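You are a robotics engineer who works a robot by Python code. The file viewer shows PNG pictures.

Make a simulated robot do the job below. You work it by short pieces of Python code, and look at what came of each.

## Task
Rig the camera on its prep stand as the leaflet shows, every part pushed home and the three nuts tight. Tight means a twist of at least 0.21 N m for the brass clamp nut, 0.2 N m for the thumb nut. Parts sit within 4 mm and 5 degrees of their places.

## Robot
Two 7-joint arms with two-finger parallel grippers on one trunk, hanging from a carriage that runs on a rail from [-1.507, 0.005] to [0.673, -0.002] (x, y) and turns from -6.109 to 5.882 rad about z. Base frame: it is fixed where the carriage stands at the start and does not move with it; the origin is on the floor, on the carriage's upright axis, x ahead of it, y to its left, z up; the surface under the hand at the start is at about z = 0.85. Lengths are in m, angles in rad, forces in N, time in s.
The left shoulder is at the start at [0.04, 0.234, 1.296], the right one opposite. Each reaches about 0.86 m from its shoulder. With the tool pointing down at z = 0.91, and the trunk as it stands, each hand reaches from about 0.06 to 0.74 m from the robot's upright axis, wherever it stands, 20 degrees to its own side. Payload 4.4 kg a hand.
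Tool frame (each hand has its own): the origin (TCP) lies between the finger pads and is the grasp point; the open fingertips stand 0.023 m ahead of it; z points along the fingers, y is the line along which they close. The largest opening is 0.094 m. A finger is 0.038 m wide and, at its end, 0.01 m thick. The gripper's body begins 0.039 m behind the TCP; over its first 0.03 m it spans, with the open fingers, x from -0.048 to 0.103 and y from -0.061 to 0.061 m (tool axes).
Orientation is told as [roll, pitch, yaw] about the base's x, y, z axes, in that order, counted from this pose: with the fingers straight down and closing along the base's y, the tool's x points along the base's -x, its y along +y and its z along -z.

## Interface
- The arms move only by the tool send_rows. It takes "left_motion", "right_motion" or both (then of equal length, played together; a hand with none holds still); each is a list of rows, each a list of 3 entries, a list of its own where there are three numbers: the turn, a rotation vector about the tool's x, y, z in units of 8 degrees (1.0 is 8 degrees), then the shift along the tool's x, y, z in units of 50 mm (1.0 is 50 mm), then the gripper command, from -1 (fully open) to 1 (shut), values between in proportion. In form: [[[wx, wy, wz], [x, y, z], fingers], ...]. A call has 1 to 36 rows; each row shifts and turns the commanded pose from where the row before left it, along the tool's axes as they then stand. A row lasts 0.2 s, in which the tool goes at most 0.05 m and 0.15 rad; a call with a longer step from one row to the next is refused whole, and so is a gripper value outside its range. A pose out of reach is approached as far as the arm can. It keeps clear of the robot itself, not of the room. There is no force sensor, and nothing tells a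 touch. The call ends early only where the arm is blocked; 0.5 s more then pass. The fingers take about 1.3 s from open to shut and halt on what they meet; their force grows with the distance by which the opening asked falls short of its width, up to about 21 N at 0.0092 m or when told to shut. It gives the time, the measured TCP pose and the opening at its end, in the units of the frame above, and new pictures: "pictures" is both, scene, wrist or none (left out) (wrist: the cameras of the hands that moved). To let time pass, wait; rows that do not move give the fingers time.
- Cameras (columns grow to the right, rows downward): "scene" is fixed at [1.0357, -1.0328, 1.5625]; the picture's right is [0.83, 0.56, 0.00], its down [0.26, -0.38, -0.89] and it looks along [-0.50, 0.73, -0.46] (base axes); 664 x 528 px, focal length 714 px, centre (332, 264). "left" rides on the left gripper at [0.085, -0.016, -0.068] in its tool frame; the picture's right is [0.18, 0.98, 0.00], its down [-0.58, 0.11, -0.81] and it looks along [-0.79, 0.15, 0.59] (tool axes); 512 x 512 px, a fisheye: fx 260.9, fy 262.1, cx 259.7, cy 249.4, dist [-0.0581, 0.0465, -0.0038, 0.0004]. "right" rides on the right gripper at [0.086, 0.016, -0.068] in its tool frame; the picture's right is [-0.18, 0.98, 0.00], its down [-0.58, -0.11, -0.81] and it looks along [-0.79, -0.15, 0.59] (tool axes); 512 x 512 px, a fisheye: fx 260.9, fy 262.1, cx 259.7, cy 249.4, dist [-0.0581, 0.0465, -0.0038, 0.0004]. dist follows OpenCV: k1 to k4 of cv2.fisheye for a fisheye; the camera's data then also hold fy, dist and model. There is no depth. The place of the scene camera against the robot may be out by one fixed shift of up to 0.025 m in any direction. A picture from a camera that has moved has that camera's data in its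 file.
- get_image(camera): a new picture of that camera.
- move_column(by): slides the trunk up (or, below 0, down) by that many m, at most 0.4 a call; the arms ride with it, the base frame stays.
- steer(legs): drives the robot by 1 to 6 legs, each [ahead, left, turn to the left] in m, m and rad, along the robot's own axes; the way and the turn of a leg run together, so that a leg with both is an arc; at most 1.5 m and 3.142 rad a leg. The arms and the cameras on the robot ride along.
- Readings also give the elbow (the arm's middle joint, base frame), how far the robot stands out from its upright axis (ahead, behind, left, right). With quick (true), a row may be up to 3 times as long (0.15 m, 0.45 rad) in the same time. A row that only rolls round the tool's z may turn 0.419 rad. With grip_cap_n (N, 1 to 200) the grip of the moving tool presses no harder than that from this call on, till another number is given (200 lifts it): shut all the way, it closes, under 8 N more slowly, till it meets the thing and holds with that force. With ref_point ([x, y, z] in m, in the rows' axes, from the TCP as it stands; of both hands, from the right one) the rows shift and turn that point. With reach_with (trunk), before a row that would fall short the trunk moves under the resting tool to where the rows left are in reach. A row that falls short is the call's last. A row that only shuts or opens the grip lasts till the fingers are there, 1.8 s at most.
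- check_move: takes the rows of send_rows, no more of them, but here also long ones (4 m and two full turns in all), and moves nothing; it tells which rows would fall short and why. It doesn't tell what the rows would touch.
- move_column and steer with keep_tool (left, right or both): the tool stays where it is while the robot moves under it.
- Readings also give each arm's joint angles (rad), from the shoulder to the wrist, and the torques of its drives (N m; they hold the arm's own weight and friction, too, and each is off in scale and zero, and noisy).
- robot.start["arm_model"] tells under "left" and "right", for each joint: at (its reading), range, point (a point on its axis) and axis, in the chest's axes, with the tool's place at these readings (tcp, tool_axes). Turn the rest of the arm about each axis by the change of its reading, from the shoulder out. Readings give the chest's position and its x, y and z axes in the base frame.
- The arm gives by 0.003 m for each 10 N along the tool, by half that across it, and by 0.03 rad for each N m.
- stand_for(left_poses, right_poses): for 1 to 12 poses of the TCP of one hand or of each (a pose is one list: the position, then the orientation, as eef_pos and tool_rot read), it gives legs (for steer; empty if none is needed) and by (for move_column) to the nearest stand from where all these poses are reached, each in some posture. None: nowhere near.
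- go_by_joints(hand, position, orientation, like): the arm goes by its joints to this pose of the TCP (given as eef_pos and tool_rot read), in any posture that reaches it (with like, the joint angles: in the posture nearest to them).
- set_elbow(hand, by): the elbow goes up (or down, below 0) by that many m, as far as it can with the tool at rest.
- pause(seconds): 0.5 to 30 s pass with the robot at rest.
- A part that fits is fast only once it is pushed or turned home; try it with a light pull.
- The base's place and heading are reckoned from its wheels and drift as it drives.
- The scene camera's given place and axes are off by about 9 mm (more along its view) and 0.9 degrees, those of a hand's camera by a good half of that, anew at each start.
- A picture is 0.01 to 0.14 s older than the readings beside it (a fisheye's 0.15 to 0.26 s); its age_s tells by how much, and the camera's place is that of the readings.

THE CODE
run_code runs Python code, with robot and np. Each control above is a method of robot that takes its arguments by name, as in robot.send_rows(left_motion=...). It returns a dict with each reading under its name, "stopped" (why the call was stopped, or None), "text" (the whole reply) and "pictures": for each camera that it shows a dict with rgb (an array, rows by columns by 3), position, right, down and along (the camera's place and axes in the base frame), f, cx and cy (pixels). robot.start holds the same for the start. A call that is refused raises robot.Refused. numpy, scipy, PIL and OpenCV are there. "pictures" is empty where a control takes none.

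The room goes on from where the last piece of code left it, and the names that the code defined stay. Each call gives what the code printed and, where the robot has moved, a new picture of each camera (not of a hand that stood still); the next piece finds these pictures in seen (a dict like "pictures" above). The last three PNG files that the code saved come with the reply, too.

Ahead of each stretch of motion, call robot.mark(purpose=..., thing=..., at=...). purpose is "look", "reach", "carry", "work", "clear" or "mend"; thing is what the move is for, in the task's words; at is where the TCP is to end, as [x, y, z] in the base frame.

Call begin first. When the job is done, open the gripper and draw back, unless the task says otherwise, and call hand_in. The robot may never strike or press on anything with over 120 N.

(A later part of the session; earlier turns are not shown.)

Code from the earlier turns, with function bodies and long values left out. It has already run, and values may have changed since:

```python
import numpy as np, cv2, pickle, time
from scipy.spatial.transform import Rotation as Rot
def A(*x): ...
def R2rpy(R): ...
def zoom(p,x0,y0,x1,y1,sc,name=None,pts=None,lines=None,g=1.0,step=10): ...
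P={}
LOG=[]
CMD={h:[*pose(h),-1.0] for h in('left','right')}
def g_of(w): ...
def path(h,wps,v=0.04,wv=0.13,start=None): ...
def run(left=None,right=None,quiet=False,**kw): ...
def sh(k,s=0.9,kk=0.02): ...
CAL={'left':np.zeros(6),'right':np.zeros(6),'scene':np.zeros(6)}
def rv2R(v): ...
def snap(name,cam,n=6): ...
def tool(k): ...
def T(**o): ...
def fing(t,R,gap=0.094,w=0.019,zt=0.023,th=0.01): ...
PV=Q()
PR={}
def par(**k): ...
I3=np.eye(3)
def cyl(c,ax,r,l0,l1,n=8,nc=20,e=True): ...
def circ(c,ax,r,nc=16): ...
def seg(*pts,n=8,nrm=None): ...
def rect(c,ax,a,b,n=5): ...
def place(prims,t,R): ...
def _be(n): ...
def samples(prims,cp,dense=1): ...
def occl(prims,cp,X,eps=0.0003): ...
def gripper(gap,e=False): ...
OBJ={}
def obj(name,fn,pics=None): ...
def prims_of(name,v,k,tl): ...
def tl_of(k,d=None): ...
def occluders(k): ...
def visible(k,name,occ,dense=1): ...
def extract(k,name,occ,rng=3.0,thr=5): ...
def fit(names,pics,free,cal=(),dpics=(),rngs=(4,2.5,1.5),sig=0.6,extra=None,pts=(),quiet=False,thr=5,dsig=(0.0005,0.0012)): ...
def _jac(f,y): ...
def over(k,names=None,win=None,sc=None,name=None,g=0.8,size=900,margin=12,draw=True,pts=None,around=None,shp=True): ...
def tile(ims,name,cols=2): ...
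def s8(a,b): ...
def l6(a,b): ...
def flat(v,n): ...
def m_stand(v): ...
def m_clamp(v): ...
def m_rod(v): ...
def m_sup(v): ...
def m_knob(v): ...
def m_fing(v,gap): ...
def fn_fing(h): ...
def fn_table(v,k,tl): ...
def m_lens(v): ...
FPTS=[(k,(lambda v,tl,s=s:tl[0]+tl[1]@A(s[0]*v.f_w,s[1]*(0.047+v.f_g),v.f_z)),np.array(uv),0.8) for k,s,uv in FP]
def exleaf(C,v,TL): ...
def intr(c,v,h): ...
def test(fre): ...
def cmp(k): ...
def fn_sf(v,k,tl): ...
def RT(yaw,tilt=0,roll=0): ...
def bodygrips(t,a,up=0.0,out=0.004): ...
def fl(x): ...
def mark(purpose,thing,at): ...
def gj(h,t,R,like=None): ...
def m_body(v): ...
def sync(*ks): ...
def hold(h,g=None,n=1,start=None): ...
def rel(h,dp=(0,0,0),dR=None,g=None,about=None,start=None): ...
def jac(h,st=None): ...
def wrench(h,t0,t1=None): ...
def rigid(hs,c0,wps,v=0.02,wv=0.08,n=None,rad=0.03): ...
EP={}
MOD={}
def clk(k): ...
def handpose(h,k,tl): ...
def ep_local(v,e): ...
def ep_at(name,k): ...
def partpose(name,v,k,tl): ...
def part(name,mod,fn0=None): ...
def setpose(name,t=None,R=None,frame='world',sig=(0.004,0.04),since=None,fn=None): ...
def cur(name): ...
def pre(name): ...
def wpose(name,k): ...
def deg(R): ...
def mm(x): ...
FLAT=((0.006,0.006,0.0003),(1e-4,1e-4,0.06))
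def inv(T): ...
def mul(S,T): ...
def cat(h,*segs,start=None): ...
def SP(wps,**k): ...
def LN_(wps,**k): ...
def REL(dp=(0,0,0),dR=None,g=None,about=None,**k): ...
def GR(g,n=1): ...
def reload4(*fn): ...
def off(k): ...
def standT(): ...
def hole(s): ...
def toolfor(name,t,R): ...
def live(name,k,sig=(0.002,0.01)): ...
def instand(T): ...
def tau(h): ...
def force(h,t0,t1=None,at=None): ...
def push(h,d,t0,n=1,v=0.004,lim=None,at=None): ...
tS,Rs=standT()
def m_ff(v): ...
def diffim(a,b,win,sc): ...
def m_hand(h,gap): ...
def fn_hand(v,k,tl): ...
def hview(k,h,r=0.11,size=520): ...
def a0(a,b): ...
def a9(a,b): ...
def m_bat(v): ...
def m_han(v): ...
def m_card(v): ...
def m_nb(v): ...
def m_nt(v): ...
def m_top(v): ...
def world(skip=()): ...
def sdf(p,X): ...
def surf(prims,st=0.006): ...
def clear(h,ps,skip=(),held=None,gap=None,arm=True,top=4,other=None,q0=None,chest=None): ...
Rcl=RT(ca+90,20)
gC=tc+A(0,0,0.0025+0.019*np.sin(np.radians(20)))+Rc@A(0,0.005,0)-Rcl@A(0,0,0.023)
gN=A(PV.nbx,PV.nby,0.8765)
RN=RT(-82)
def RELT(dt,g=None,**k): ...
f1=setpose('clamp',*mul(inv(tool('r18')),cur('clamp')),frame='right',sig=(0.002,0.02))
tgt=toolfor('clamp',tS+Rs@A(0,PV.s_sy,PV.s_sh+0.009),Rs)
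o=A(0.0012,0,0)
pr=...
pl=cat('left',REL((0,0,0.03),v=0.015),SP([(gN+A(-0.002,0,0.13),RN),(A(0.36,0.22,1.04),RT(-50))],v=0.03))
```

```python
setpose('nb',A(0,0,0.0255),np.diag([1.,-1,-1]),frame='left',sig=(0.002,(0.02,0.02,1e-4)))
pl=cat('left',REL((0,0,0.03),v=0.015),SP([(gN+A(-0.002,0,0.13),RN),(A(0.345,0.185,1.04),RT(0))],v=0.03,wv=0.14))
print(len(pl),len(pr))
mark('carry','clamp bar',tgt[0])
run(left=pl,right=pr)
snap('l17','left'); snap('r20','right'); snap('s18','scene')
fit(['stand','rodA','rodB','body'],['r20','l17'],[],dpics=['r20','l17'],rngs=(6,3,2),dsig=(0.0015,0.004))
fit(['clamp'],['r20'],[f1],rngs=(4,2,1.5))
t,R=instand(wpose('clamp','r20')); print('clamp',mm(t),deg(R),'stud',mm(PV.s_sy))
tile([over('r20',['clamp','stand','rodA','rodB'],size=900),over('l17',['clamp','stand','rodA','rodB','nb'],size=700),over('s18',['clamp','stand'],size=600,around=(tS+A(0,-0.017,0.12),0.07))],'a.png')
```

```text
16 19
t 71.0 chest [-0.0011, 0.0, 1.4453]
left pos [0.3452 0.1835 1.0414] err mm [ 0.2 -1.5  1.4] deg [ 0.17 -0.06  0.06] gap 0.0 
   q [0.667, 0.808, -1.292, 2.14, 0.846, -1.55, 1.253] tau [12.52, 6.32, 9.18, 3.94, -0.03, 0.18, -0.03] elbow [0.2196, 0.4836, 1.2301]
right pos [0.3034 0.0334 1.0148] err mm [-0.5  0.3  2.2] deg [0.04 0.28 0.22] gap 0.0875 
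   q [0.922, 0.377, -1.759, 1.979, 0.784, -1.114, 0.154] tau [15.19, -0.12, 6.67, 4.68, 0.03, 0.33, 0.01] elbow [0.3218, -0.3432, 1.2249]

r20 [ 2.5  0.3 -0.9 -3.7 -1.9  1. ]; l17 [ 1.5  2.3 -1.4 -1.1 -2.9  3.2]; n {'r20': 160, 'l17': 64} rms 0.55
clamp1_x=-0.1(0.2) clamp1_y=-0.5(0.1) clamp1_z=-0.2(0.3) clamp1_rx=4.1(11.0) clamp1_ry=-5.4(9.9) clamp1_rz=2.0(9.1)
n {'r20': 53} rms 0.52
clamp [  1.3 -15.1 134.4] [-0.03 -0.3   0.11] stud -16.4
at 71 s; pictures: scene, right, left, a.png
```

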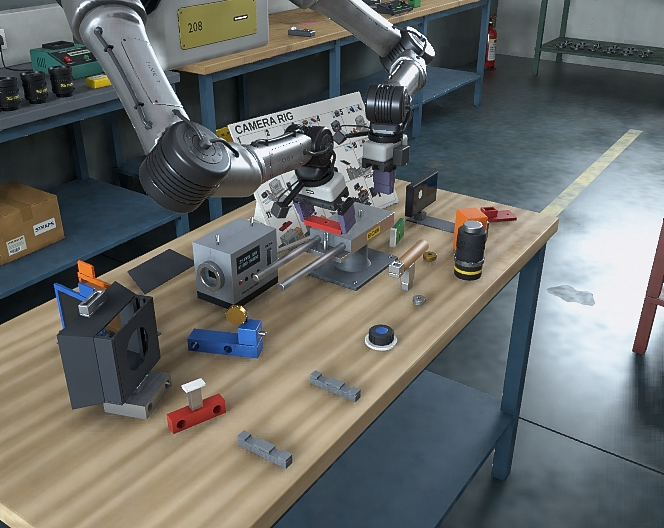

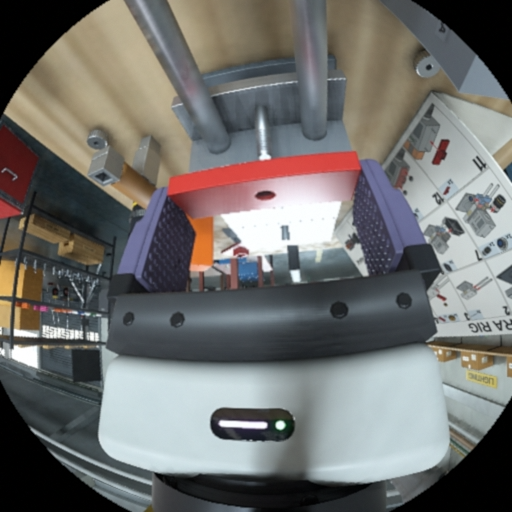

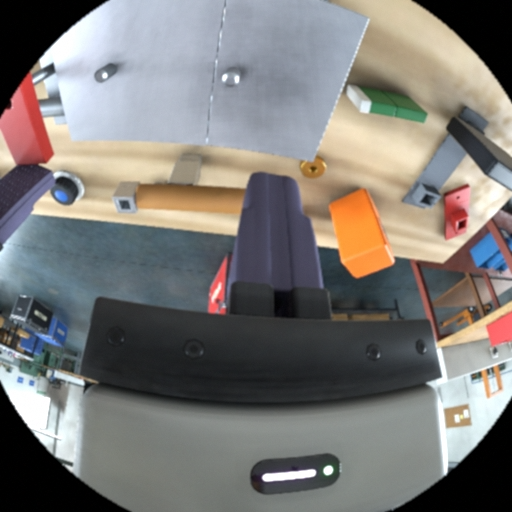

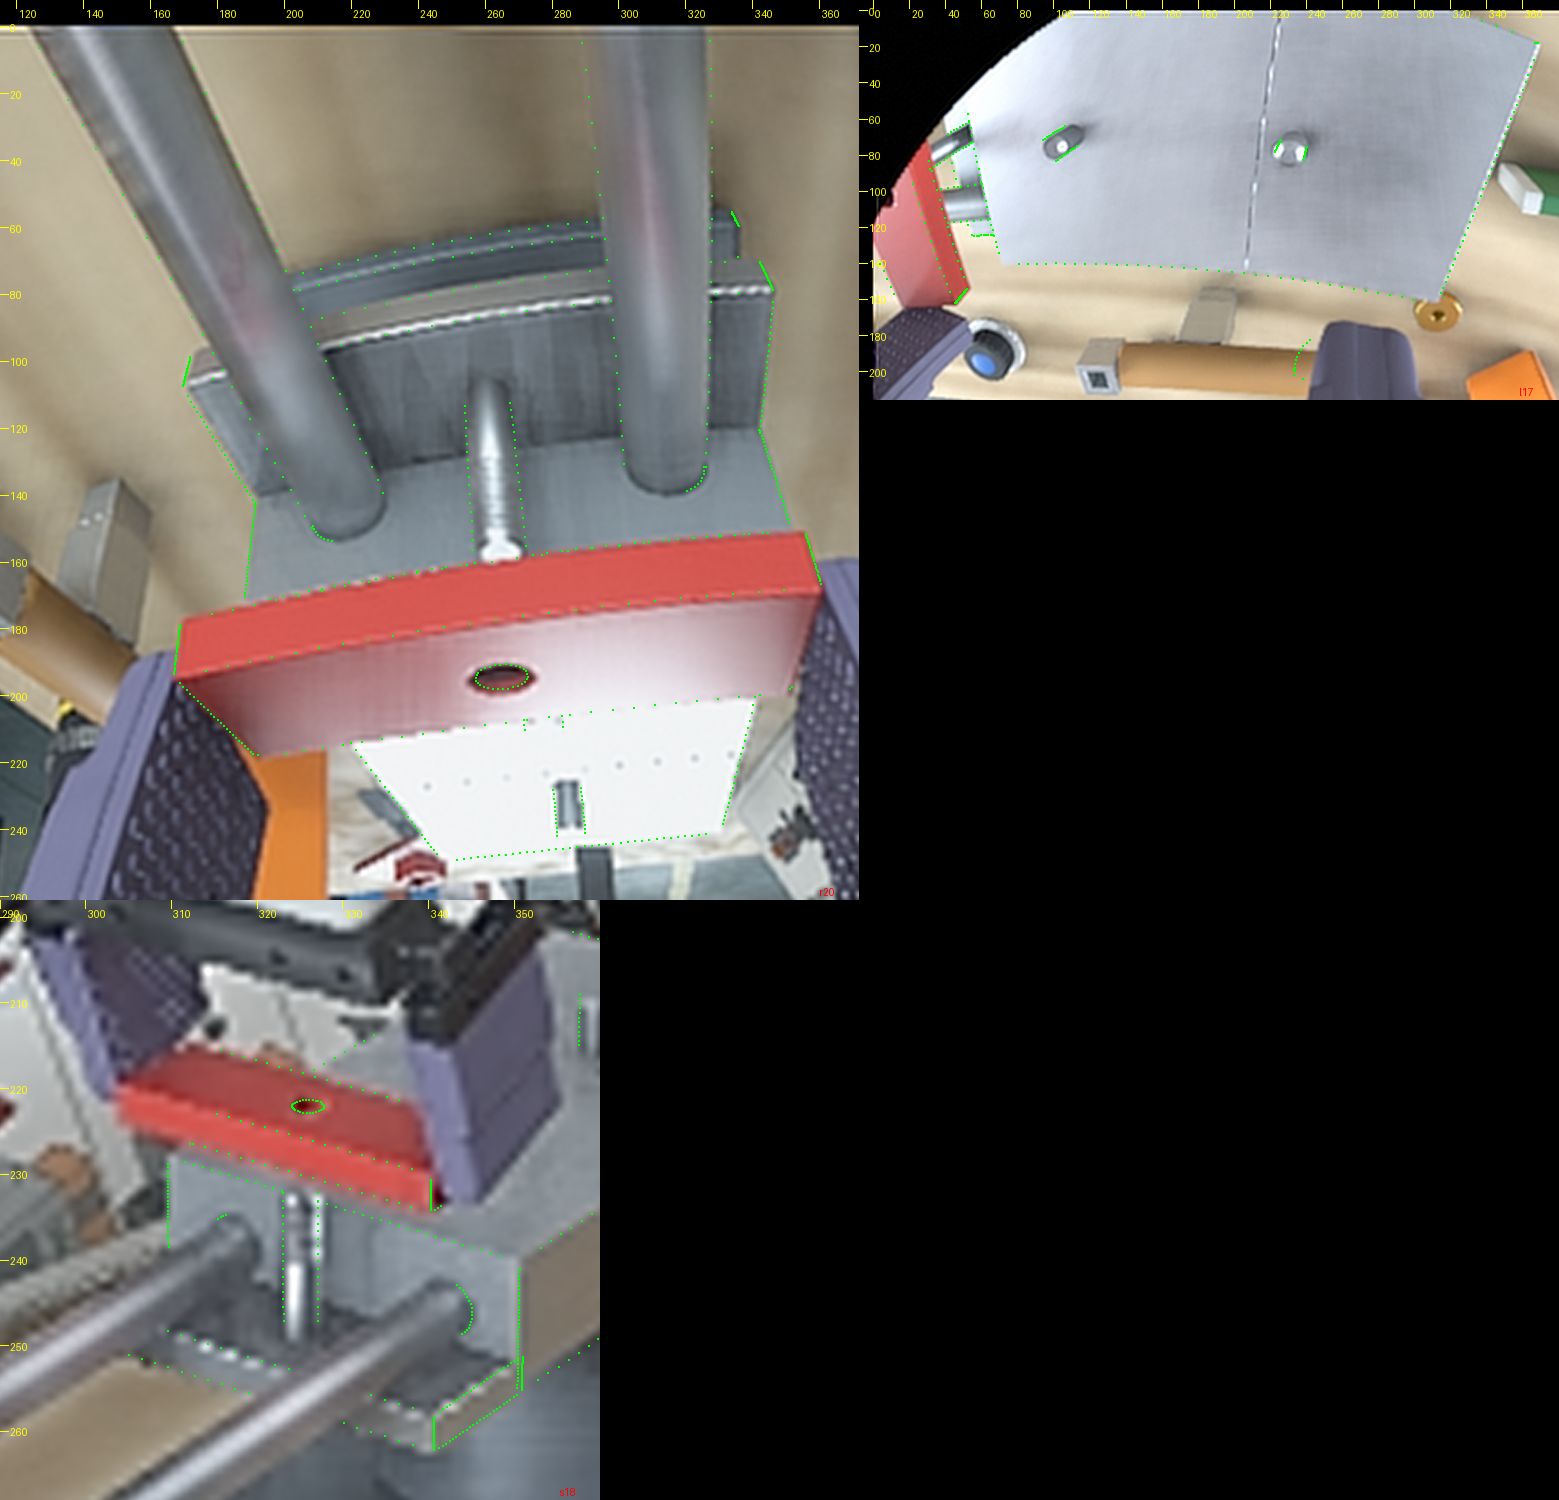

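```python
Xn,r_=T(l17=(312.7,168.5),s18=(430,254.5)); print(Xn,r_)
EP['nb']=EP['nb'][:1]
f2=setpose('nb',A(Xn[0],Xn[1],PV.zT),I3,sig=FLAT,since=70)
fit(['nb'],['l17','s18'],[f2],rngs=(4,2)); print(cur('nb')[0])
t,R=tool('l16'); 
tile([over('l17',['nb'],size=500,margin=15),over('s18',['nb'],size=500,margin=10),zoom(sh('l16'),195,150,345,270,6,g=0.8,lines=fing(t,R,0.0282+0.0024,zt=0.0216))],'a.png',2)
print([ (l['clock'],l['left_finger_gap']) for l in LOG[-4:]])
```

```text
[0.4282 0.2618 0.8623] [ 0.   0.1 -0.1  0.1]
nb1_x=-1.5(0.3) nb1_y=-0.9(0.3) nb1_z=-0.0(0.2) nb1_rx=-0.0(0.1) nb1_ry=-0.0(0.1) nb1_rz=-0.8(60.0)
n {'l17': 39, 's18': 32} rms 0.56
[0.4267 0.2609 0.8509]
[(64.1, 0.0504), (65.3, 0.0421), (66.7, 0.0282), (71.0, 0.0)]
at 71 s; pictures: a.png
```

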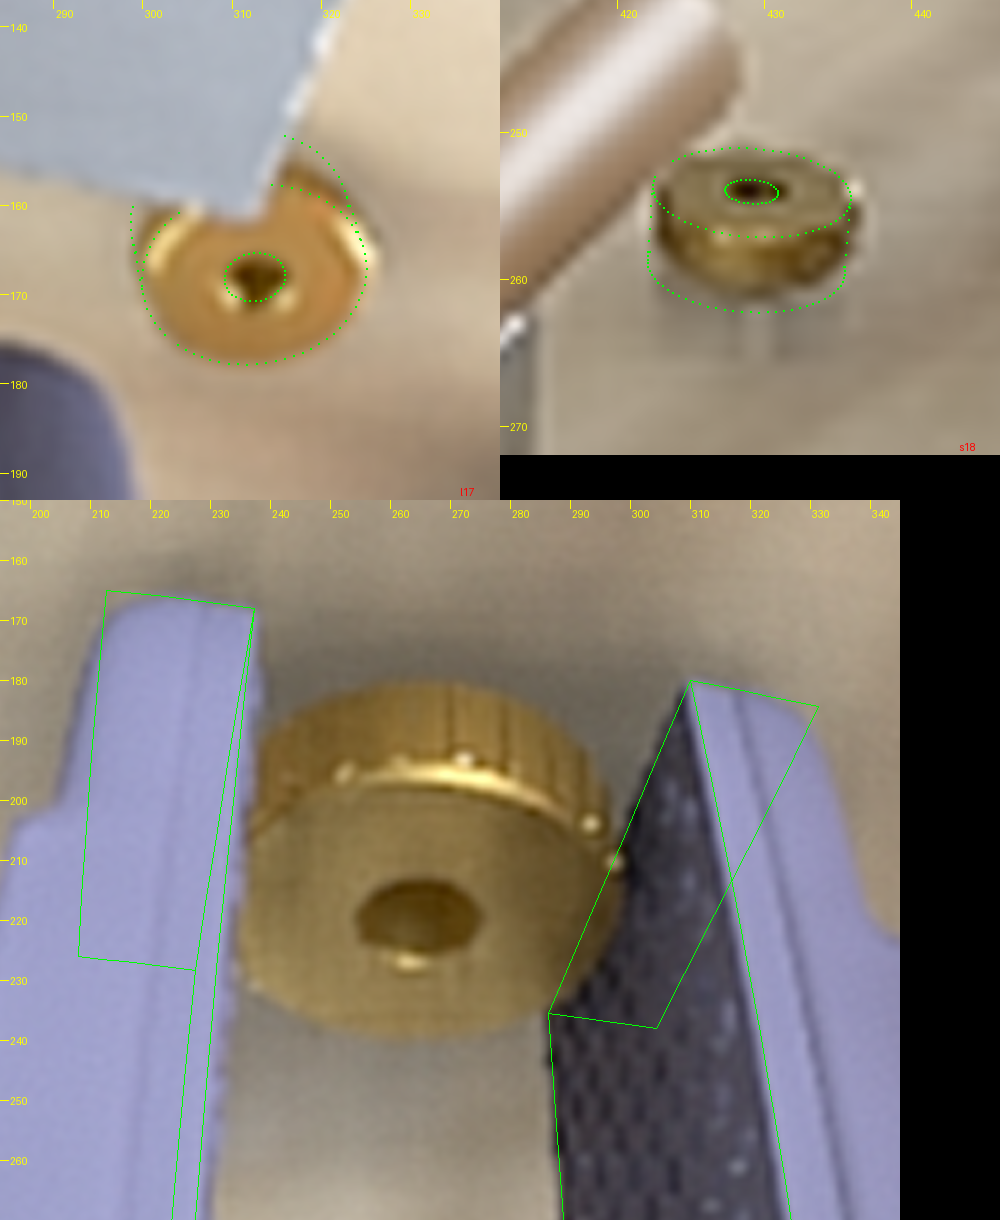

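```python
tn=cur('nb')[0]; gN=A(tn[0],tn[1],0.875); RN=RT(-75); oL=A(0.0022,0.001,-0.001)
pl=cat('left',SP([(A(0.41,0.25,1.02),RT(-68),g_of(0.044)),(gN-oL+A(0,0,0.10),RN)],v=0.035),LN_([(gN-oL+A(0,0,0.02),RN)],v=0.02))
clear('left',pl,skip=('nb',))
t0=tau('right')
pr=cat('right',REL(Rs@A(-0.0013,-0.0013,-0.005),v=0.002),GR(1,2),REL((0,0,-0.014),v=0.002))
mark('mend','brass clamp nut',gN)
run(left=pl,right=pr)
print(force('right',t0))
snap('l18','left'); snap('r21','right')
fit(['stand','rodA','rodB','body'],['r21'],[],dpics=['r21'],rngs=(6,3,2),dsig=(0.0015,0.004))
f1=setpose('clamp',*cur('clamp'),frame='right',sig=(0.002,0.05))
fit(['clamp'],['r21'],[f1],rngs=(4,2,1.5))
t,R=instand(wpose('clamp','r21')); print('clamp',mm(t),deg(R))
tile([over('r21',['clamp','stand'],size=800),over('l18',['nb'],size=700,margin=30)],'a.png')
```

```text
left [('lens/hand', np.float64(14.9), 14), ('han/hand', np.float64(17.8), 14), ('bat/hand', np.float64(18.7), 14), ('table/hand', np.float64(22.0), 14)] ik 0.0 [ 0.76  0.75 -1.53  1.54  0.94 -1.07 -0.37]
t 74.4 chest [0.0, -0.0006, 1.4455]
left pos [0.4241 0.2575 0.8954] err mm [-0.4 -2.4 -0.6] deg [ 0.09 -0.1   0.17] gap 0.0443 
   q [0.764, 0.752, -1.545, 1.545, 0.937, -1.061, -0.353] tau [14.65, 6.82, 9.58, 2.42, -0.15, 0.19, -0.01] elbow [0.2444, 0.466, 1.2327]
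right pos [0.3036 0.0308 0.9948] err mm [ 1.  -1.   1.2] deg [-0.14  0.23  0.09] gap 0.0875 
   q [0.895, 0.375, -1.772, 1.939, 0.763, -1.084, 0.138] tau [15.07, -1.31, 7.04, 4.55, -0.03, 0.82, -0.02] elbow [0.3145, -0.3403, 1.2178]
[-0.4 -3.5  1.5]

r21 [ 1.8  1.8 -0.1 -8.2 -3.5  0.2]; n {'r21': 152} rms 0.58
clamp2_x=-0.1(0.2) clamp2_y=0.0(0.1) clamp2_z=0.4(0.2) clamp2_rx=23.1(10.3) clamp2_ry=-3.2(11.2) clamp2_rz=19.0(9.3)
n {'r21': 49} rms 0.46
clamp [ -0.3 -16.1 114.7] [-0.17 -1.33 -1.47]
at 74 s; pictures: scene, right, left, a.png
```

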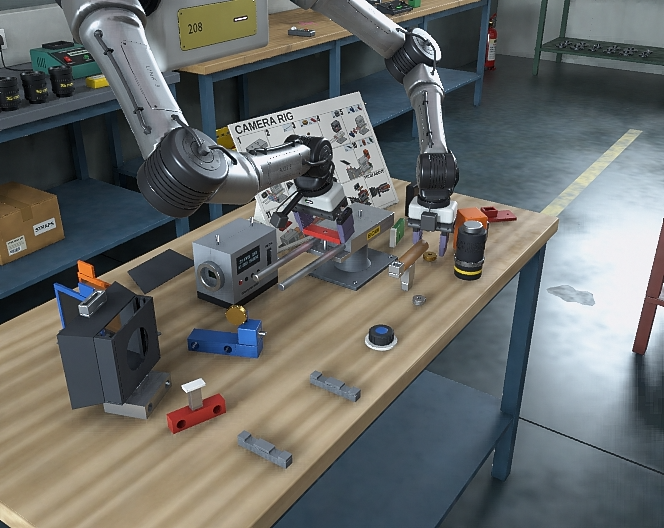

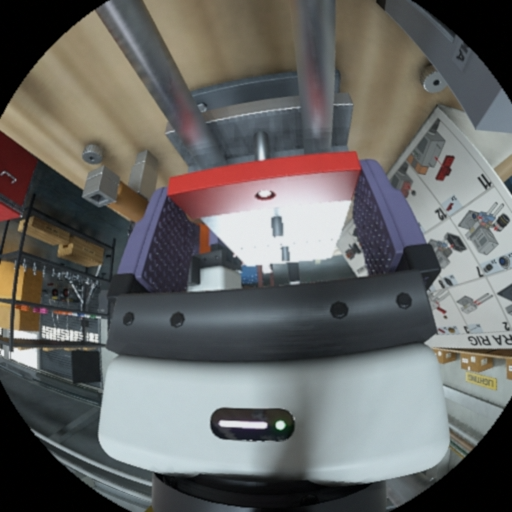

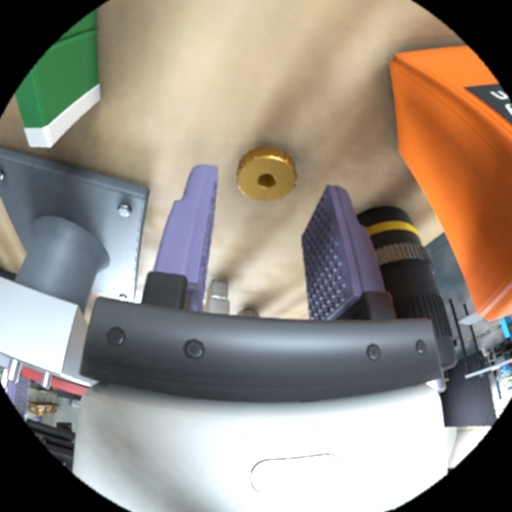

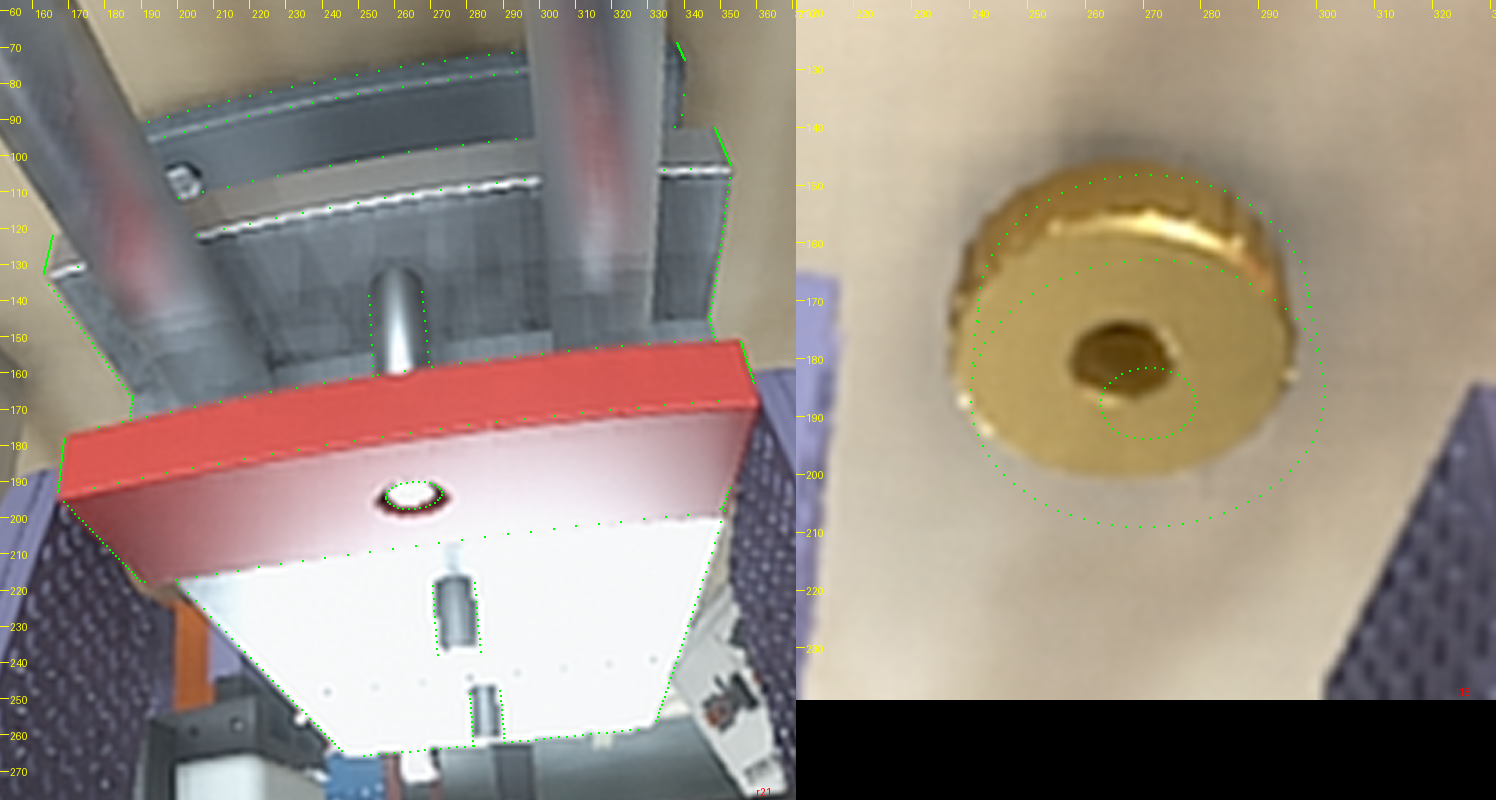

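```python
mark('carry','clamp bar',CMD['right'][0]-A(0,0,0.014))
push('right',(0,0,-0.0105),t0,v=0.003)
push('right',(0,0,-0.0035),t0,v=0.002)
snap('r22','right',4)
fit(['stand','rodA','rodB','body'],['r22'],[],dpics=['r22'],rngs=(6,3,2),dsig=(0.0015,0.004))
fit(['clamp'],['r22'],[f1],rngs=(4,2,1.5))
t,R=instand(wpose('clamp','r22')); print('clamp',mm(t),deg(R))
par(nb_h=(0.011,.002),nb_r=(0.015,.001),nb_z0=(0.001,0.001))
def m_nb(v): return [cyl((0,0,0),'z',v.nb_r,v.nb_z0,v.nb_h-0.001,n=2,nc=24),circ((0,0,v.nb_h),'z',v.nb_hr,nc=12)]
part('nb',m_nb)
fit(['han','stand','lens','card','bat'],['l18'],[],dpics=['l18'],rngs=(6,3,2),dsig=(0.0015,0.004))
fit(['nb'],['l18','s18'],[f2],rngs=(8,4))
fit(['nb','han','stand','lens','card','bat'],['l14','l15','l18','l17','s1','s18','l0'],[f2,'nbx','nby','nb_*','ba*','b_*','le*','l_r','ca*'],dpics=['l14','l15','l18','l17'],rngs=(3,2),dsig=(0.0015,0.004))
print('nut in tool',mm(mul(inv(tool('l18')),cur('nb'))[0]))
tile([over('r22',['clamp','stand'],size=800),over('l18',['nb'],size=600,margin=30),over('l15',['nb'],size=600,margin=30),over('s18',['nb'],size=400,margin=8)],'a.png')
```

```text
pos [303.6  30.3 982.9] err [ 1.  -1.5 -0.2] [-0.02  0.17  0.18] F [-0.1 -0.8  1.1] gap 0.0875
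pos [302.9  31.1 981.8] err [ 0.3 -0.7  2.2] [-0.02  0.23  0.2 ] F [-0.3 -0.9  3.4] gap 0.0875

r22 [ 1.7  1.1 -0.2 -4.9 -2.1  2.2]; n {'r22': 140} rms 0.62
clamp2_x=-0.1(0.2) clamp2_y=-0.0(0.1) clamp2_z=0.2(0.2) clamp2_rx=10.6(8.5) clamp2_ry=-13.0(9.0) clamp2_rz=10.8(8.3)
n {'r22': 48} rms 0.37
clamp [  0.4 -16.5 101.9] [ 0.66 -0.69 -0.61]

l18 [ 2.   0.8  3.9 -6.9  1.6 -3.4]; n {'l18': 144} rms 0.77
nb1_x=-1.6(0.1) nb1_y=-0.7(0.2) nb1_z=0.6(0.2) nb1_rx=0.0(0.1) nb1_ry=-0.0(0.1) nb1_rz=-68.2(34.5)
n {'l18': 51, 's18': 31} rms 0.8
lex=525.0(0.1) ley=247.8(0.2) lea=-0.0(10.0) l_r=28.9(0.1) bax=481.8(0.2) bay=344.1(0.2) baa=2396.5(2.9) b_w=28.1(0.1) b_d=24.5(0.2) b_h=96.0(0.2) b_pw=16.0(4.0) b_pd=6.0(3.0) b_p0=20.0(8.0) b_p1=80.0(8.0) cax=319.9(0.1) cay=302.9(0.1) caa=1772.5(3.4) nbx=416.7(0.1) nby=261.9(0.2) nb_r=14.9(0.1) nb_h=12.2(0.2) nb_hr=4.3(0.1) nb1_x=-1.0(0.2) nb1_y=-0.5(0.2) nb1_z=0.0(0.2) nb1_rx=0.0(0.1) nb1_ry=-0.0(0.1) nb1_rz=-0.7(60.0) nb_z0=3.2(0.3)
l14 [ 2.5  1.6 -2.4 -0.3 -0.5 -2.9]; l15 [ 2.7  0.6 -2.1 -3.1 -2.2 -2.9]; l18 [ 2.7  1.   4.7 -1.7  2.2 -3.5]; l17 [ 1.8  2.3 -1.6 -2.   0.4  2.6]; n {'l14': 229, 'l15': 164, 'l18': 211, 'l17': 362, 's1': 506, 's18': 477, 'l0': 378} rms 0.57
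nut in tool [ 2.3  0.3 49.6]
at 76 s; pictures: scene, right, a.png
```

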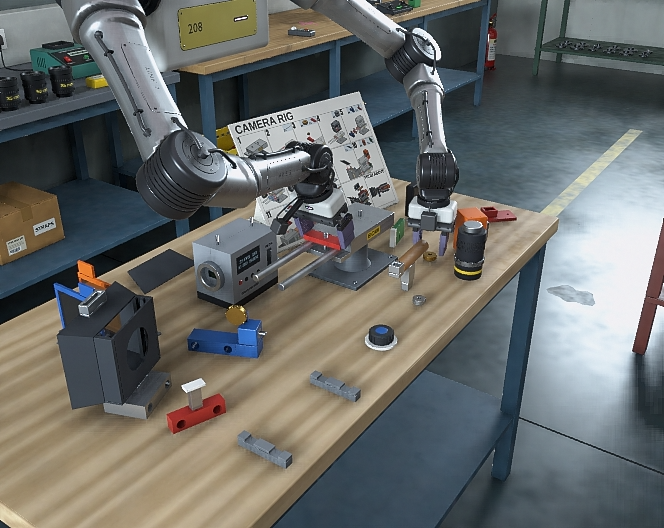

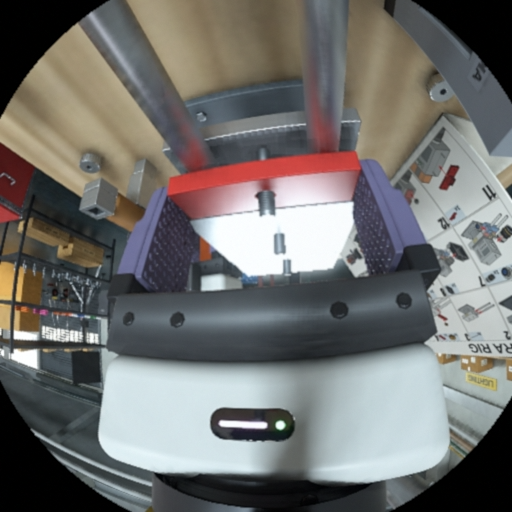

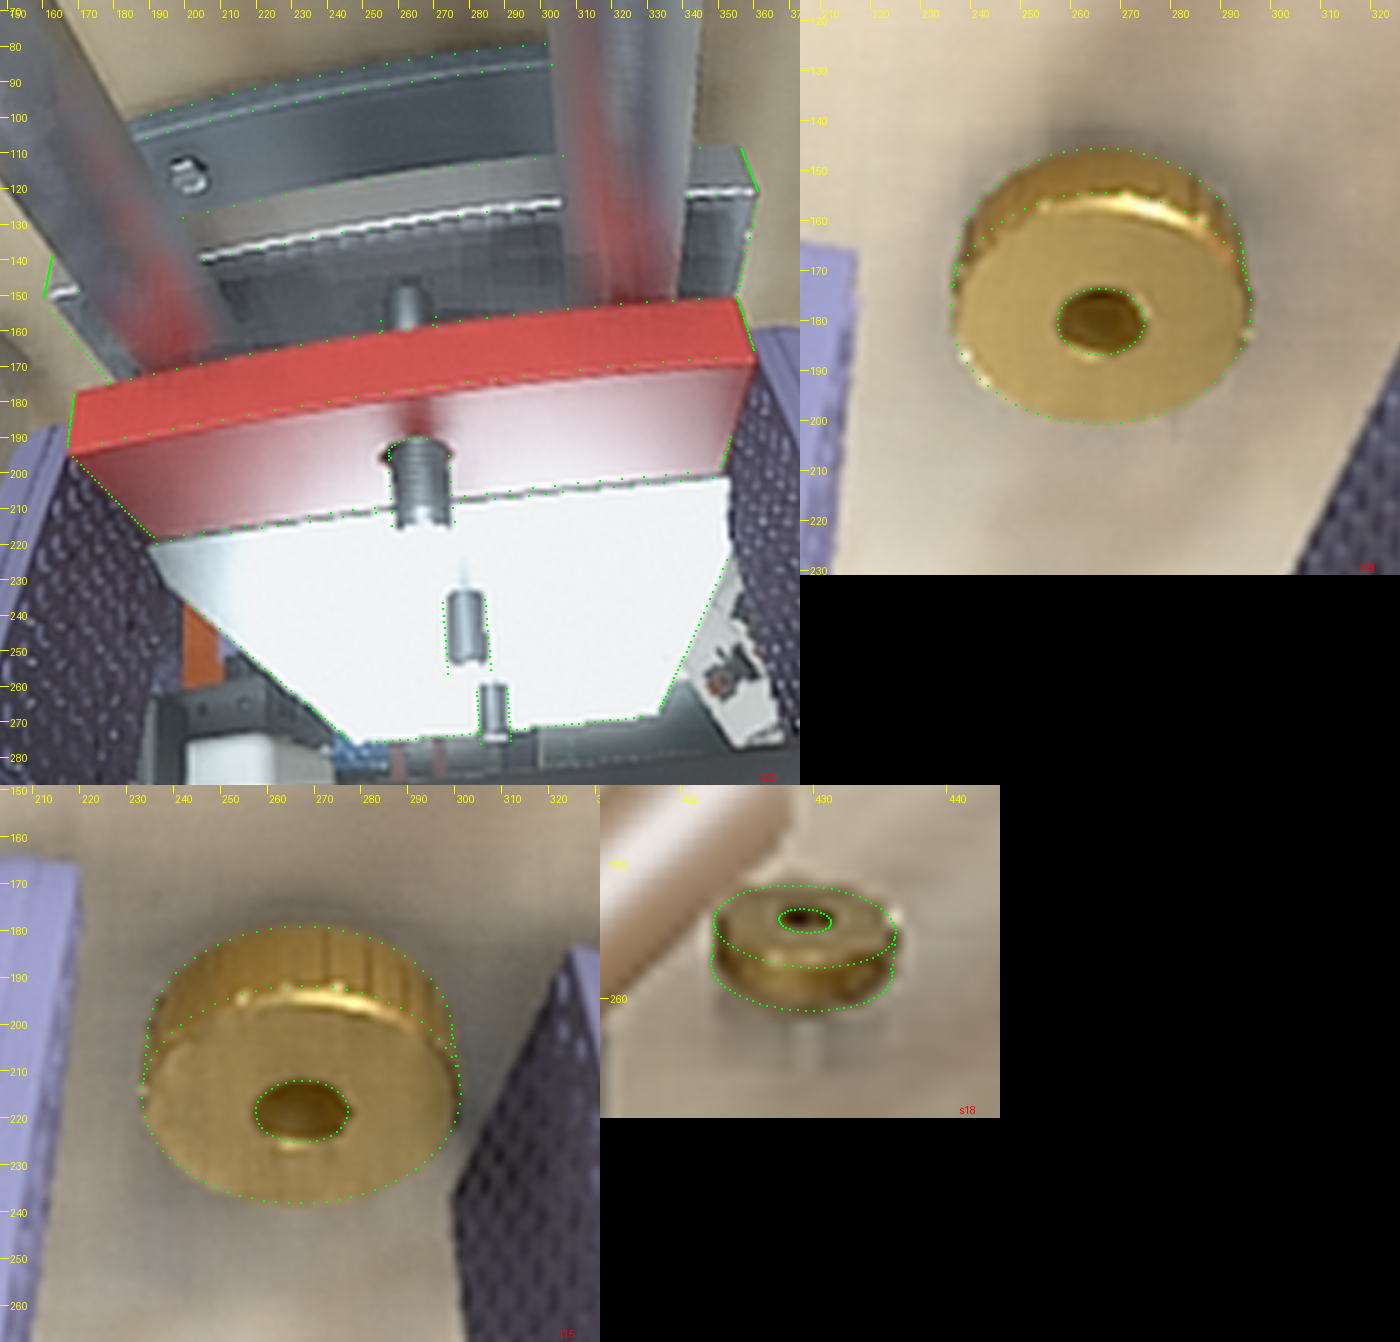

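```python
r=robot.get_image(camera='left'); print(r['text'],r['taken'],r['pictures']['left']['age_s'])
snap('l19','left')
fit(['nb','han','stand','lens','card','bat'],['l19'],[],dpics=['l19'],rngs=(6,3,2),dsig=(0.0015,0.004))
print('nut in tool',mm(mul(inv(tool('l19')),cur('nb'))[0]),mm(off('l19')[0]))
tile([diffim('l18','l19',(0,0,512,300),2)],'a.png',1)
```

```text
taken  0.235

l19 [ 2.5  1.9 -1.9  2.1 -0.4 -4.8]; n {'l19': 202} rms 0.64
nut in tool [ 1.1  0.  43.5] [ 2.8  0.3 -1.5]
at 76 s; pictures: a.png
```

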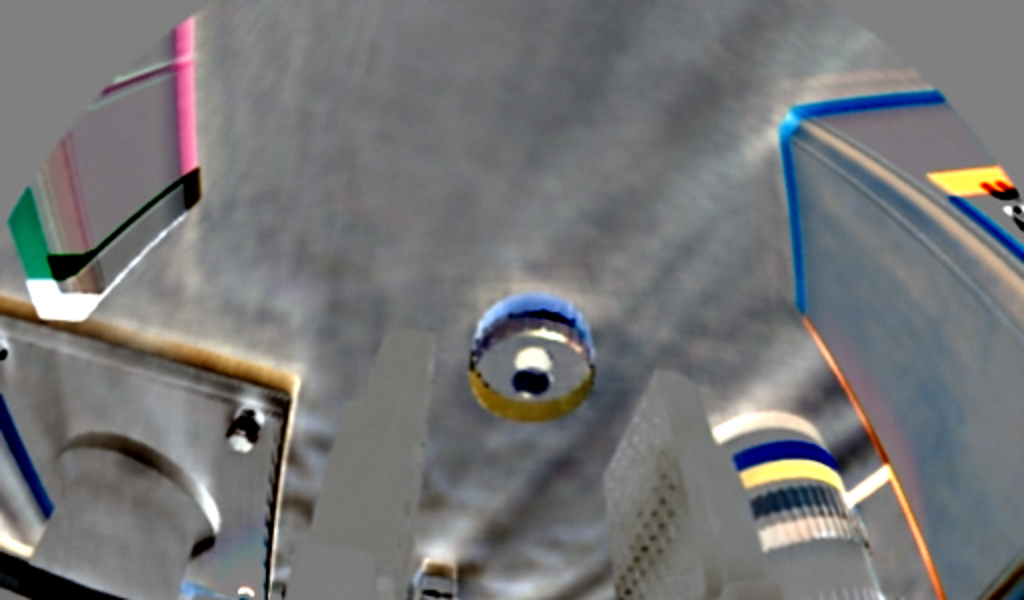

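```python
import pickle
def dump():
    pickle.dump(dict(PV=dict(PV),PR=PR,CAL=CAL,CMD=CMD),open('state.pkl','wb'))
par(f_z=(0.023,0.0003))
GOOD=['l0','l6','l10','l12','l14','l15','l17','l19','r0','r4','r8','r9','r14','r15','r17','r18','r20','r22']
STALE=['l1','l2','l5','r1','r2','r3','r7']
OBJ['stand']['pics']=None
setpose('clamp',fn=lambda v:mul(flat(v,'st'),(A(0,v.s_sy,v.s_hz+0.0075),I3)),since=75.9)
FP2=[('l15',(1,-1),(220.5,166.2)),('l15',(1,1),(324.3,183.7)),('l15',(-1,1),(299,237))]
def exd(C,v,TL):
    return np.concatenate([(TL[k][0]-P[k]['tool'][0])/0.0008 for k in GOOD]+[Rot.from_matrix(TL[k][1]@P[k]['tool'][1].T).as_rotvec()/0.002 for k in GOOD])
exd.pics=GOOD
t_=time.time()
s=fit(['stand','body','clamp','sup','knob','lens','table','sf','ff','bat','han','nb','card'],['s0','s1']+GOOD+STALE,['zT','st*','s_*','cb*','c_w','c_l','c_h',pre('body'),'clx','cly','cla','su*','knx','kny','lex','ley','tb*','t_w','ffx','ffy','ffa','bax','bay','baa','hax','hay','haa','nbx','nby',f2,'cax','cay','caa','f_*'],cal=('left','right','scene'),dpics=GOOD+STALE,rngs=(2.5,),extra=exd,pts=FPTS,dsig=(0.002,0.005)); print(time.time()-t_); dump()
```

```text
zT=851.5(0.2) stx=304.2(0.2) sty=49.8(0.2) sta=-5.9(0.9) s_w=50.0(0.1) s_l=170.6(0.2) s_h=111.6(0.1) s_t=35.2(0.2) s_lipl=34.9(0.1) s_liph=86.2(0.1) s_bw=64.8(0.1) s_b0=1.8(0.2) s_b1=170.3(0.2) s_bh=7.9(0.1) s_hz=94.3(0.1) s_hx=29.9(0.1) s_hr=7.3(0.2) s_p1=40.1(0.2) s_p2=110.7(0.2) s_pr=4.0(0.0) s_ph=16.0(3.0) s_sy=-16.8(0.1) s_sh=123.9(4.0) s_sr=4.0(0.0) s_cr=35.0(4.0) cbx=254.0(0.2) cby=-87.5(0.2) cba=-635.6(1.1) c_w=48.1(0.1) c_l=70.1(0.1) c_h=124.2(0.1) clx=382.7(0.2) cly=-48.8(0.2) cla=1315.1(2.0) sux=378.8(0.3) suy=-422.4(0.2) sua=1211.4(3.2) knx=502.7(0.2) kny=-77.2(0.2) f_w=18.7(0.2) f_z=22.3(0.2) f_g=1.1(0.2) tbx=235.1(0.4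) tby=-14.4(0.8) tba=-7.1(0.9) t_w=347.4(0.3) lex=524.0(0.3) ley=247.8(0.3) body2_x=-1.2(0.2) body2_y=-0.3(0.3) body2_z=0.1(0.2) body2_rx=-0.0(0.1) body2_ry=0.0(0.1) body2_rz=-3.5(1.4) ffx=268.8(0.2) ffy=-261.9(0.2) ffa=402.3(1.4) bax=480.8(0.3) bay=343.9(0.3) baa=2415.5(2.8) hax=446.1(0.2) hay=119.9(0.2) haa=68.8(1.4) cax=319.3(0.3) cay=302.8(0.2) caa=1770.0(2.5) nbx=416.0(0.3) nby=261.9(0.2) nb1_x=-1.6(0.3) nb1_y=-1.1(0.3) nb1_z=0.1(0.2) nb1_rx=0.0(0.1) nb1_ry=-0.0(0.1) nb1_rz=0.4(60.0)
left [-3.5 -1.4  6.  -9.7  1.6 -2.4] +- [0.3 0.2 0.3 0.8 0.9 0.8]
right [ 1.3 -2.8 -6.   2.3 -1.6 -5.3] +- [0.1 0.1 0.2 0.7 0.9 0.7]
scene [-1.6 11.8 14.9 -2.4  2.8 -1.9] +- [0.9 0.6 0.8 0.5 0.7 0.5]
l0 [ 0.7  1.   0.7  1.1 -1.3  0.8]; l6 [-0.5  0.3  0.6 -0.4 -0.3  1. ]; l10 [ 1.1  1.5  0.6 -1.1  1.5  0.7]; l12 [ 2.1  0.3  0.5 -0.7  0.6  1. ]; l14 [ 1.1  1.7 -0.6  0.5 -1.1 -1.4]; l15 [ 1.3  0.7 -0.4 -2.2 -1.8 -0.7]; l17 [ 1.   1.5  0.2 -1.8  0.8  3. ]; l19 [ 1.1  1.9 -0.3  1.  -1.4 -2.5]; r0 [ 0.1 -0.1  0.8 -0.2 -1.6 -0.2]; r4 [-0.1 -0.6  0.3  0.5  0.3  0.9]; r8 [ 1.2  0.3 -0.5  0.2  0.3 -0.9]; r9 [-0.4  1.2  0.5  1.4 -0.6  1.5]; r14 [ 0.9 -0.6 -0.2 -0.2 -0.1 -1.1]; r15 [ 1.4 -1.3  0.7 -0.9  0.1 -0.7]; r17 [ 0.1 -0.4  0.3 -0.9 -0.5 -0.6]; r18 [-0.5  0.5 -0.4 -2.2  0.8 -1.1]; r20 [ 1.7  0.2 -0.  -1.3 -2.   2.2]; r22 [ 0.6  1.1  0.4 -1.1 -2.5 -0.4]; l1 [ 2.   0.5  1.2 -0.7  1.4  1.2]; l2 [-0.3  1.7  1.5 -4.1 -3.8  1.5]; l5 [ 0.2  2.6  2.7  2.5  2.2 -4.8]; r1 [ 0.3  0.2  0.4 -0.1  0.5  0.6]; r2 [ 0.6  0.4  0.3 -0.2 -0.8  2.4]; r3 [ 0.5 -1.5  0.9 -3.  -1.2  1.4]; r7 [ 0.9 -0.5  0.6 -0.6  1.3  0.3]; n {'s0': 1129, 's1': 1182, 'l0': 571, 'l6': 325, 'l10': 377, 'l12': 436, 'l14': 235, 'l15': 173, 'l17': 466, 'l19': 212, 'r0': 503, 'r4': 437, 'r8': 95, 'r9': 344, 'r14': 45, 'r15': 215, 'r17': 367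, 'r18': 224, 'r20': 328, 'r22': 259, 'l1': 539, 'l2': 623, 'l5': 315, 'r1': 548, 'r2': 620, 'r3': 509, 'r7': 214} rms 0.6
69.36334609985352
at 76 s; pictures: none, as the robot has not moved
```

```python
def go(left=None,right=None,**k):
    """run, ending on a still row so that the pictures are fresh"""
    d={h:list(p) for h,p in(('left',left),('right',right)) if p}; n=max(len(p) for p in d.values())+1
    return run(**{h:p+[p[-1]]*(n-len(p)) for h,p in d.items()},**k)
tN=mul(inv(tool('l19')),cur('nb'))[0]; print(mm(tN))
pr=cat('right',REL((0,0,0.001),g=-1),GR(-1,2),REL((0,-0.008,0.03),v=0.015),SP([(A(0.25,-0.19,1.035),RT(90,15))],v=0.035))
pl=cat('left',RELT((tN[0]-0.0003,tN[1],tN[2]-0.0242),g=g_of(0.038),v=0.006))
mark('mend','brass clamp nut',pl[-1][0])
go(left=pl,right=pr)
snap('l20','left',4); snap('r23','right',4)
fit(['nb','stand','lens','card','bat'],['l20'],[],dpics=['l20'],rngs=(6,3,2),dsig=(0.0015,0.004))
print('nut in tool',mm(mul(inv(tool('l20')),cur('nb'))[0]))
tile([over('l20',['nb'],size=600,margin=40),over('r23',['clamp','stand','rodA','rodB'],size=800)],'a.png')
```

```text
[ 0.4  0.7 45. ]
t 79.3 chest [-0.0001, 0.0002, 1.4459]
left pos [0.4255 0.258  0.8765] err mm [ 0.4 -2.2  1.3] deg [-0.03 -0.13  0.17] gap 0.0384 
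   q [0.74, 0.721, -1.546, 1.471, 0.934, -1.019, -0.377] tau [15.08, 6.41, 9.04, 2.32, -0.05, 0.15, -0.02] elbow [0.2431, 0.4577, 1.2252]
right pos [ 0.2508 -0.191   1.0355] err mm [ 0.8 -1.   0.5] deg [ 0.18 -0.11 -0.3 ] gap 0.094 
   q [0.96, 1.014, -1.888, 2.351, 0.724, -1.004, -0.04] tau [10.88, 6.07, 4.6, 5.08, 0.1, 0.24, -0.02] elbow [0.2176, -0.5389, 1.3112]

l20 [ 1.   1.8 -1.3  1.1 -0.3 -1.3]; n {'l20': 134} rms 0.55
nut in tool [ 0.3  0.1 24.3]
at 79 s; pictures: scene, right, left, a.png
```

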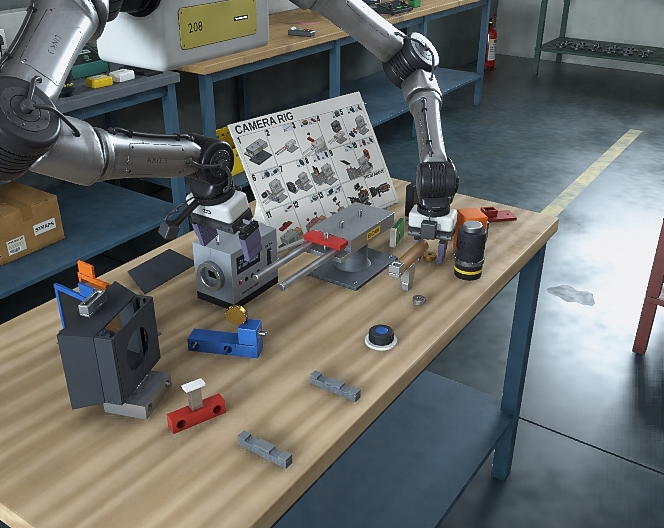

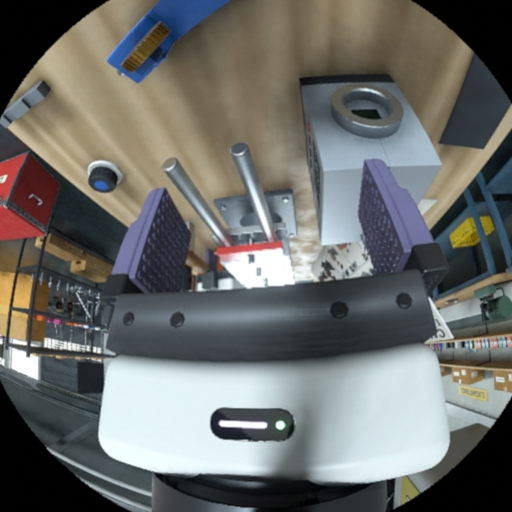

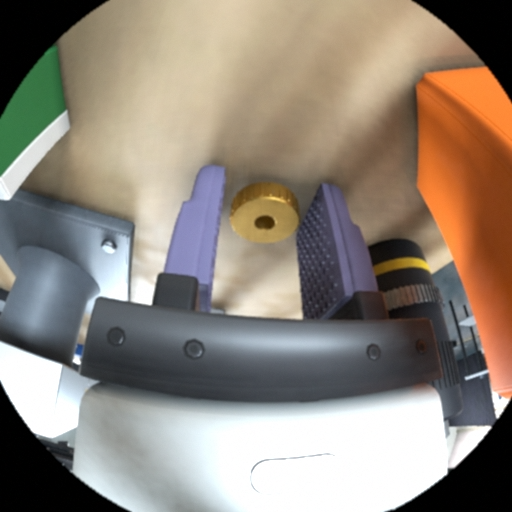

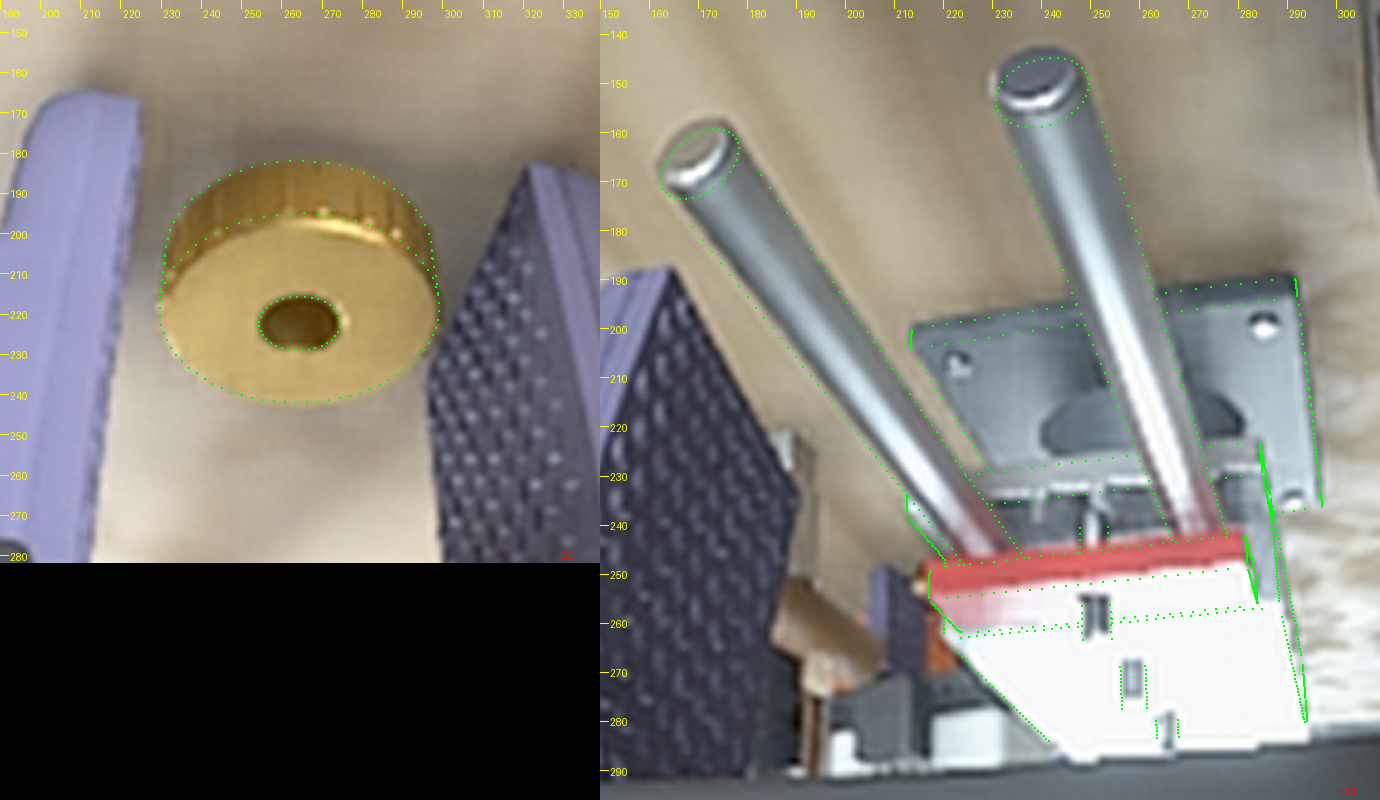

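```python
go(left=cat('left',REL((0,0,-0.0005)),GR(1)))
snap('l21','left',3)
go(left=cat('left',REL((0,0,0.012),v=0.004),GR(1,2)))
snap('l22','left',4)
par(rAd=(0.1,0.003),rBd=(0.1,0.003),rAz=(0,0.001),rBz=(0,0.001),rAx2=(0,0.001),rBx2=(0,0.001))
def m_rod(v): return [cyl((0,0,0),'y',v.r_r,-v.r_l+0.0012,v.r_l-0.0012,n=24,nc=12),circ((0,-v.r_l,0),'-y',v.r_r-0.0013,nc=16)]
MOD['rodA']=MOD['rodB']=m_rod
EP['rodA'][-1]['fn']=lambda v:mul(flat(v,'st'),(A(-0.03+v.rAx2*0.17,v.rAd-0.15,v.s_hz+v.rAz*0.17),rv2R(A(-v.rAz/0.18,0,v.rAx2/0.18))))
EP['rodB'][-1]['fn']=lambda v:mul(flat(v,'st'),(A(0.03+v.rBx2*0.17,v.rBd-0.15,v.s_hz+v.rBz*0.17),rv2R(A(-v.rBz/0.18,0,v.rBx2/0.18))))
snap('s19','scene',8)
fit(['stand','body','ff','knob','clamp'],['r23'],[],dpics=['r23'],rngs=(4,2),dsig=(0.001,0.003))
fit(['rodA','rodB'],['r23','s19','s18'],['rAd','rBd','rAz','rBz','rAx2','rBx2'],rngs=(3,2,1.5),thr=3)
tile([over('r23',['rodA','rodB'],size=600,win=(150,130,270,200)),over('s19',['rodA','rodB'],size=600,win=(240,260,300,300))],'a.png')
```

```text
t 80.3 chest [-0.0001, 0.0004, 1.4459]
left pos [0.425  0.2587 0.8743] err mm [-0.1 -1.5 -0.4] deg [-0.03 -0.13  0.17] gap 0.0278 
   q [0.738, 0.719, -1.546, 1.468, 0.934, -1.018, -0.379] tau [14.81, 6.44, 9.27, 2.27, -0.02, 0.15, 0.01] elbow [0.2443, 0.4568, 1.2223]
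t 81.6 chest [-0.0001, 0.0004, 1.4459]
left pos [0.4243 0.2599 0.8864] err mm [-0.8 -0.3 -0.3] deg [-0.03 -0.13  0.17] gap 0.0278 
   q [0.749, 0.738, -1.541, 1.506, 0.935, -1.04, -0.368] tau [15.3, 6.1, 9.36, 2.43, -0.1, 0.17, -0.05] elbow [0.2415, 0.4616, 1.2292]

r23 [ 1.   1.7 -0.3  3.3 -1.4  3.4]; n {'r23': 522} rms 0.55
rAd=99.7(0.4) rBd=99.3(0.3) rAz=-2.1(0.3) rBz=-1.9(0.3) rAx2=1.4(0.2) rBx2=1.3(0.2)
n {'r23': 103, 's19': 82, 's18': 88} rms 0.43
at 82 s; pictures: scene, left, a.png
```

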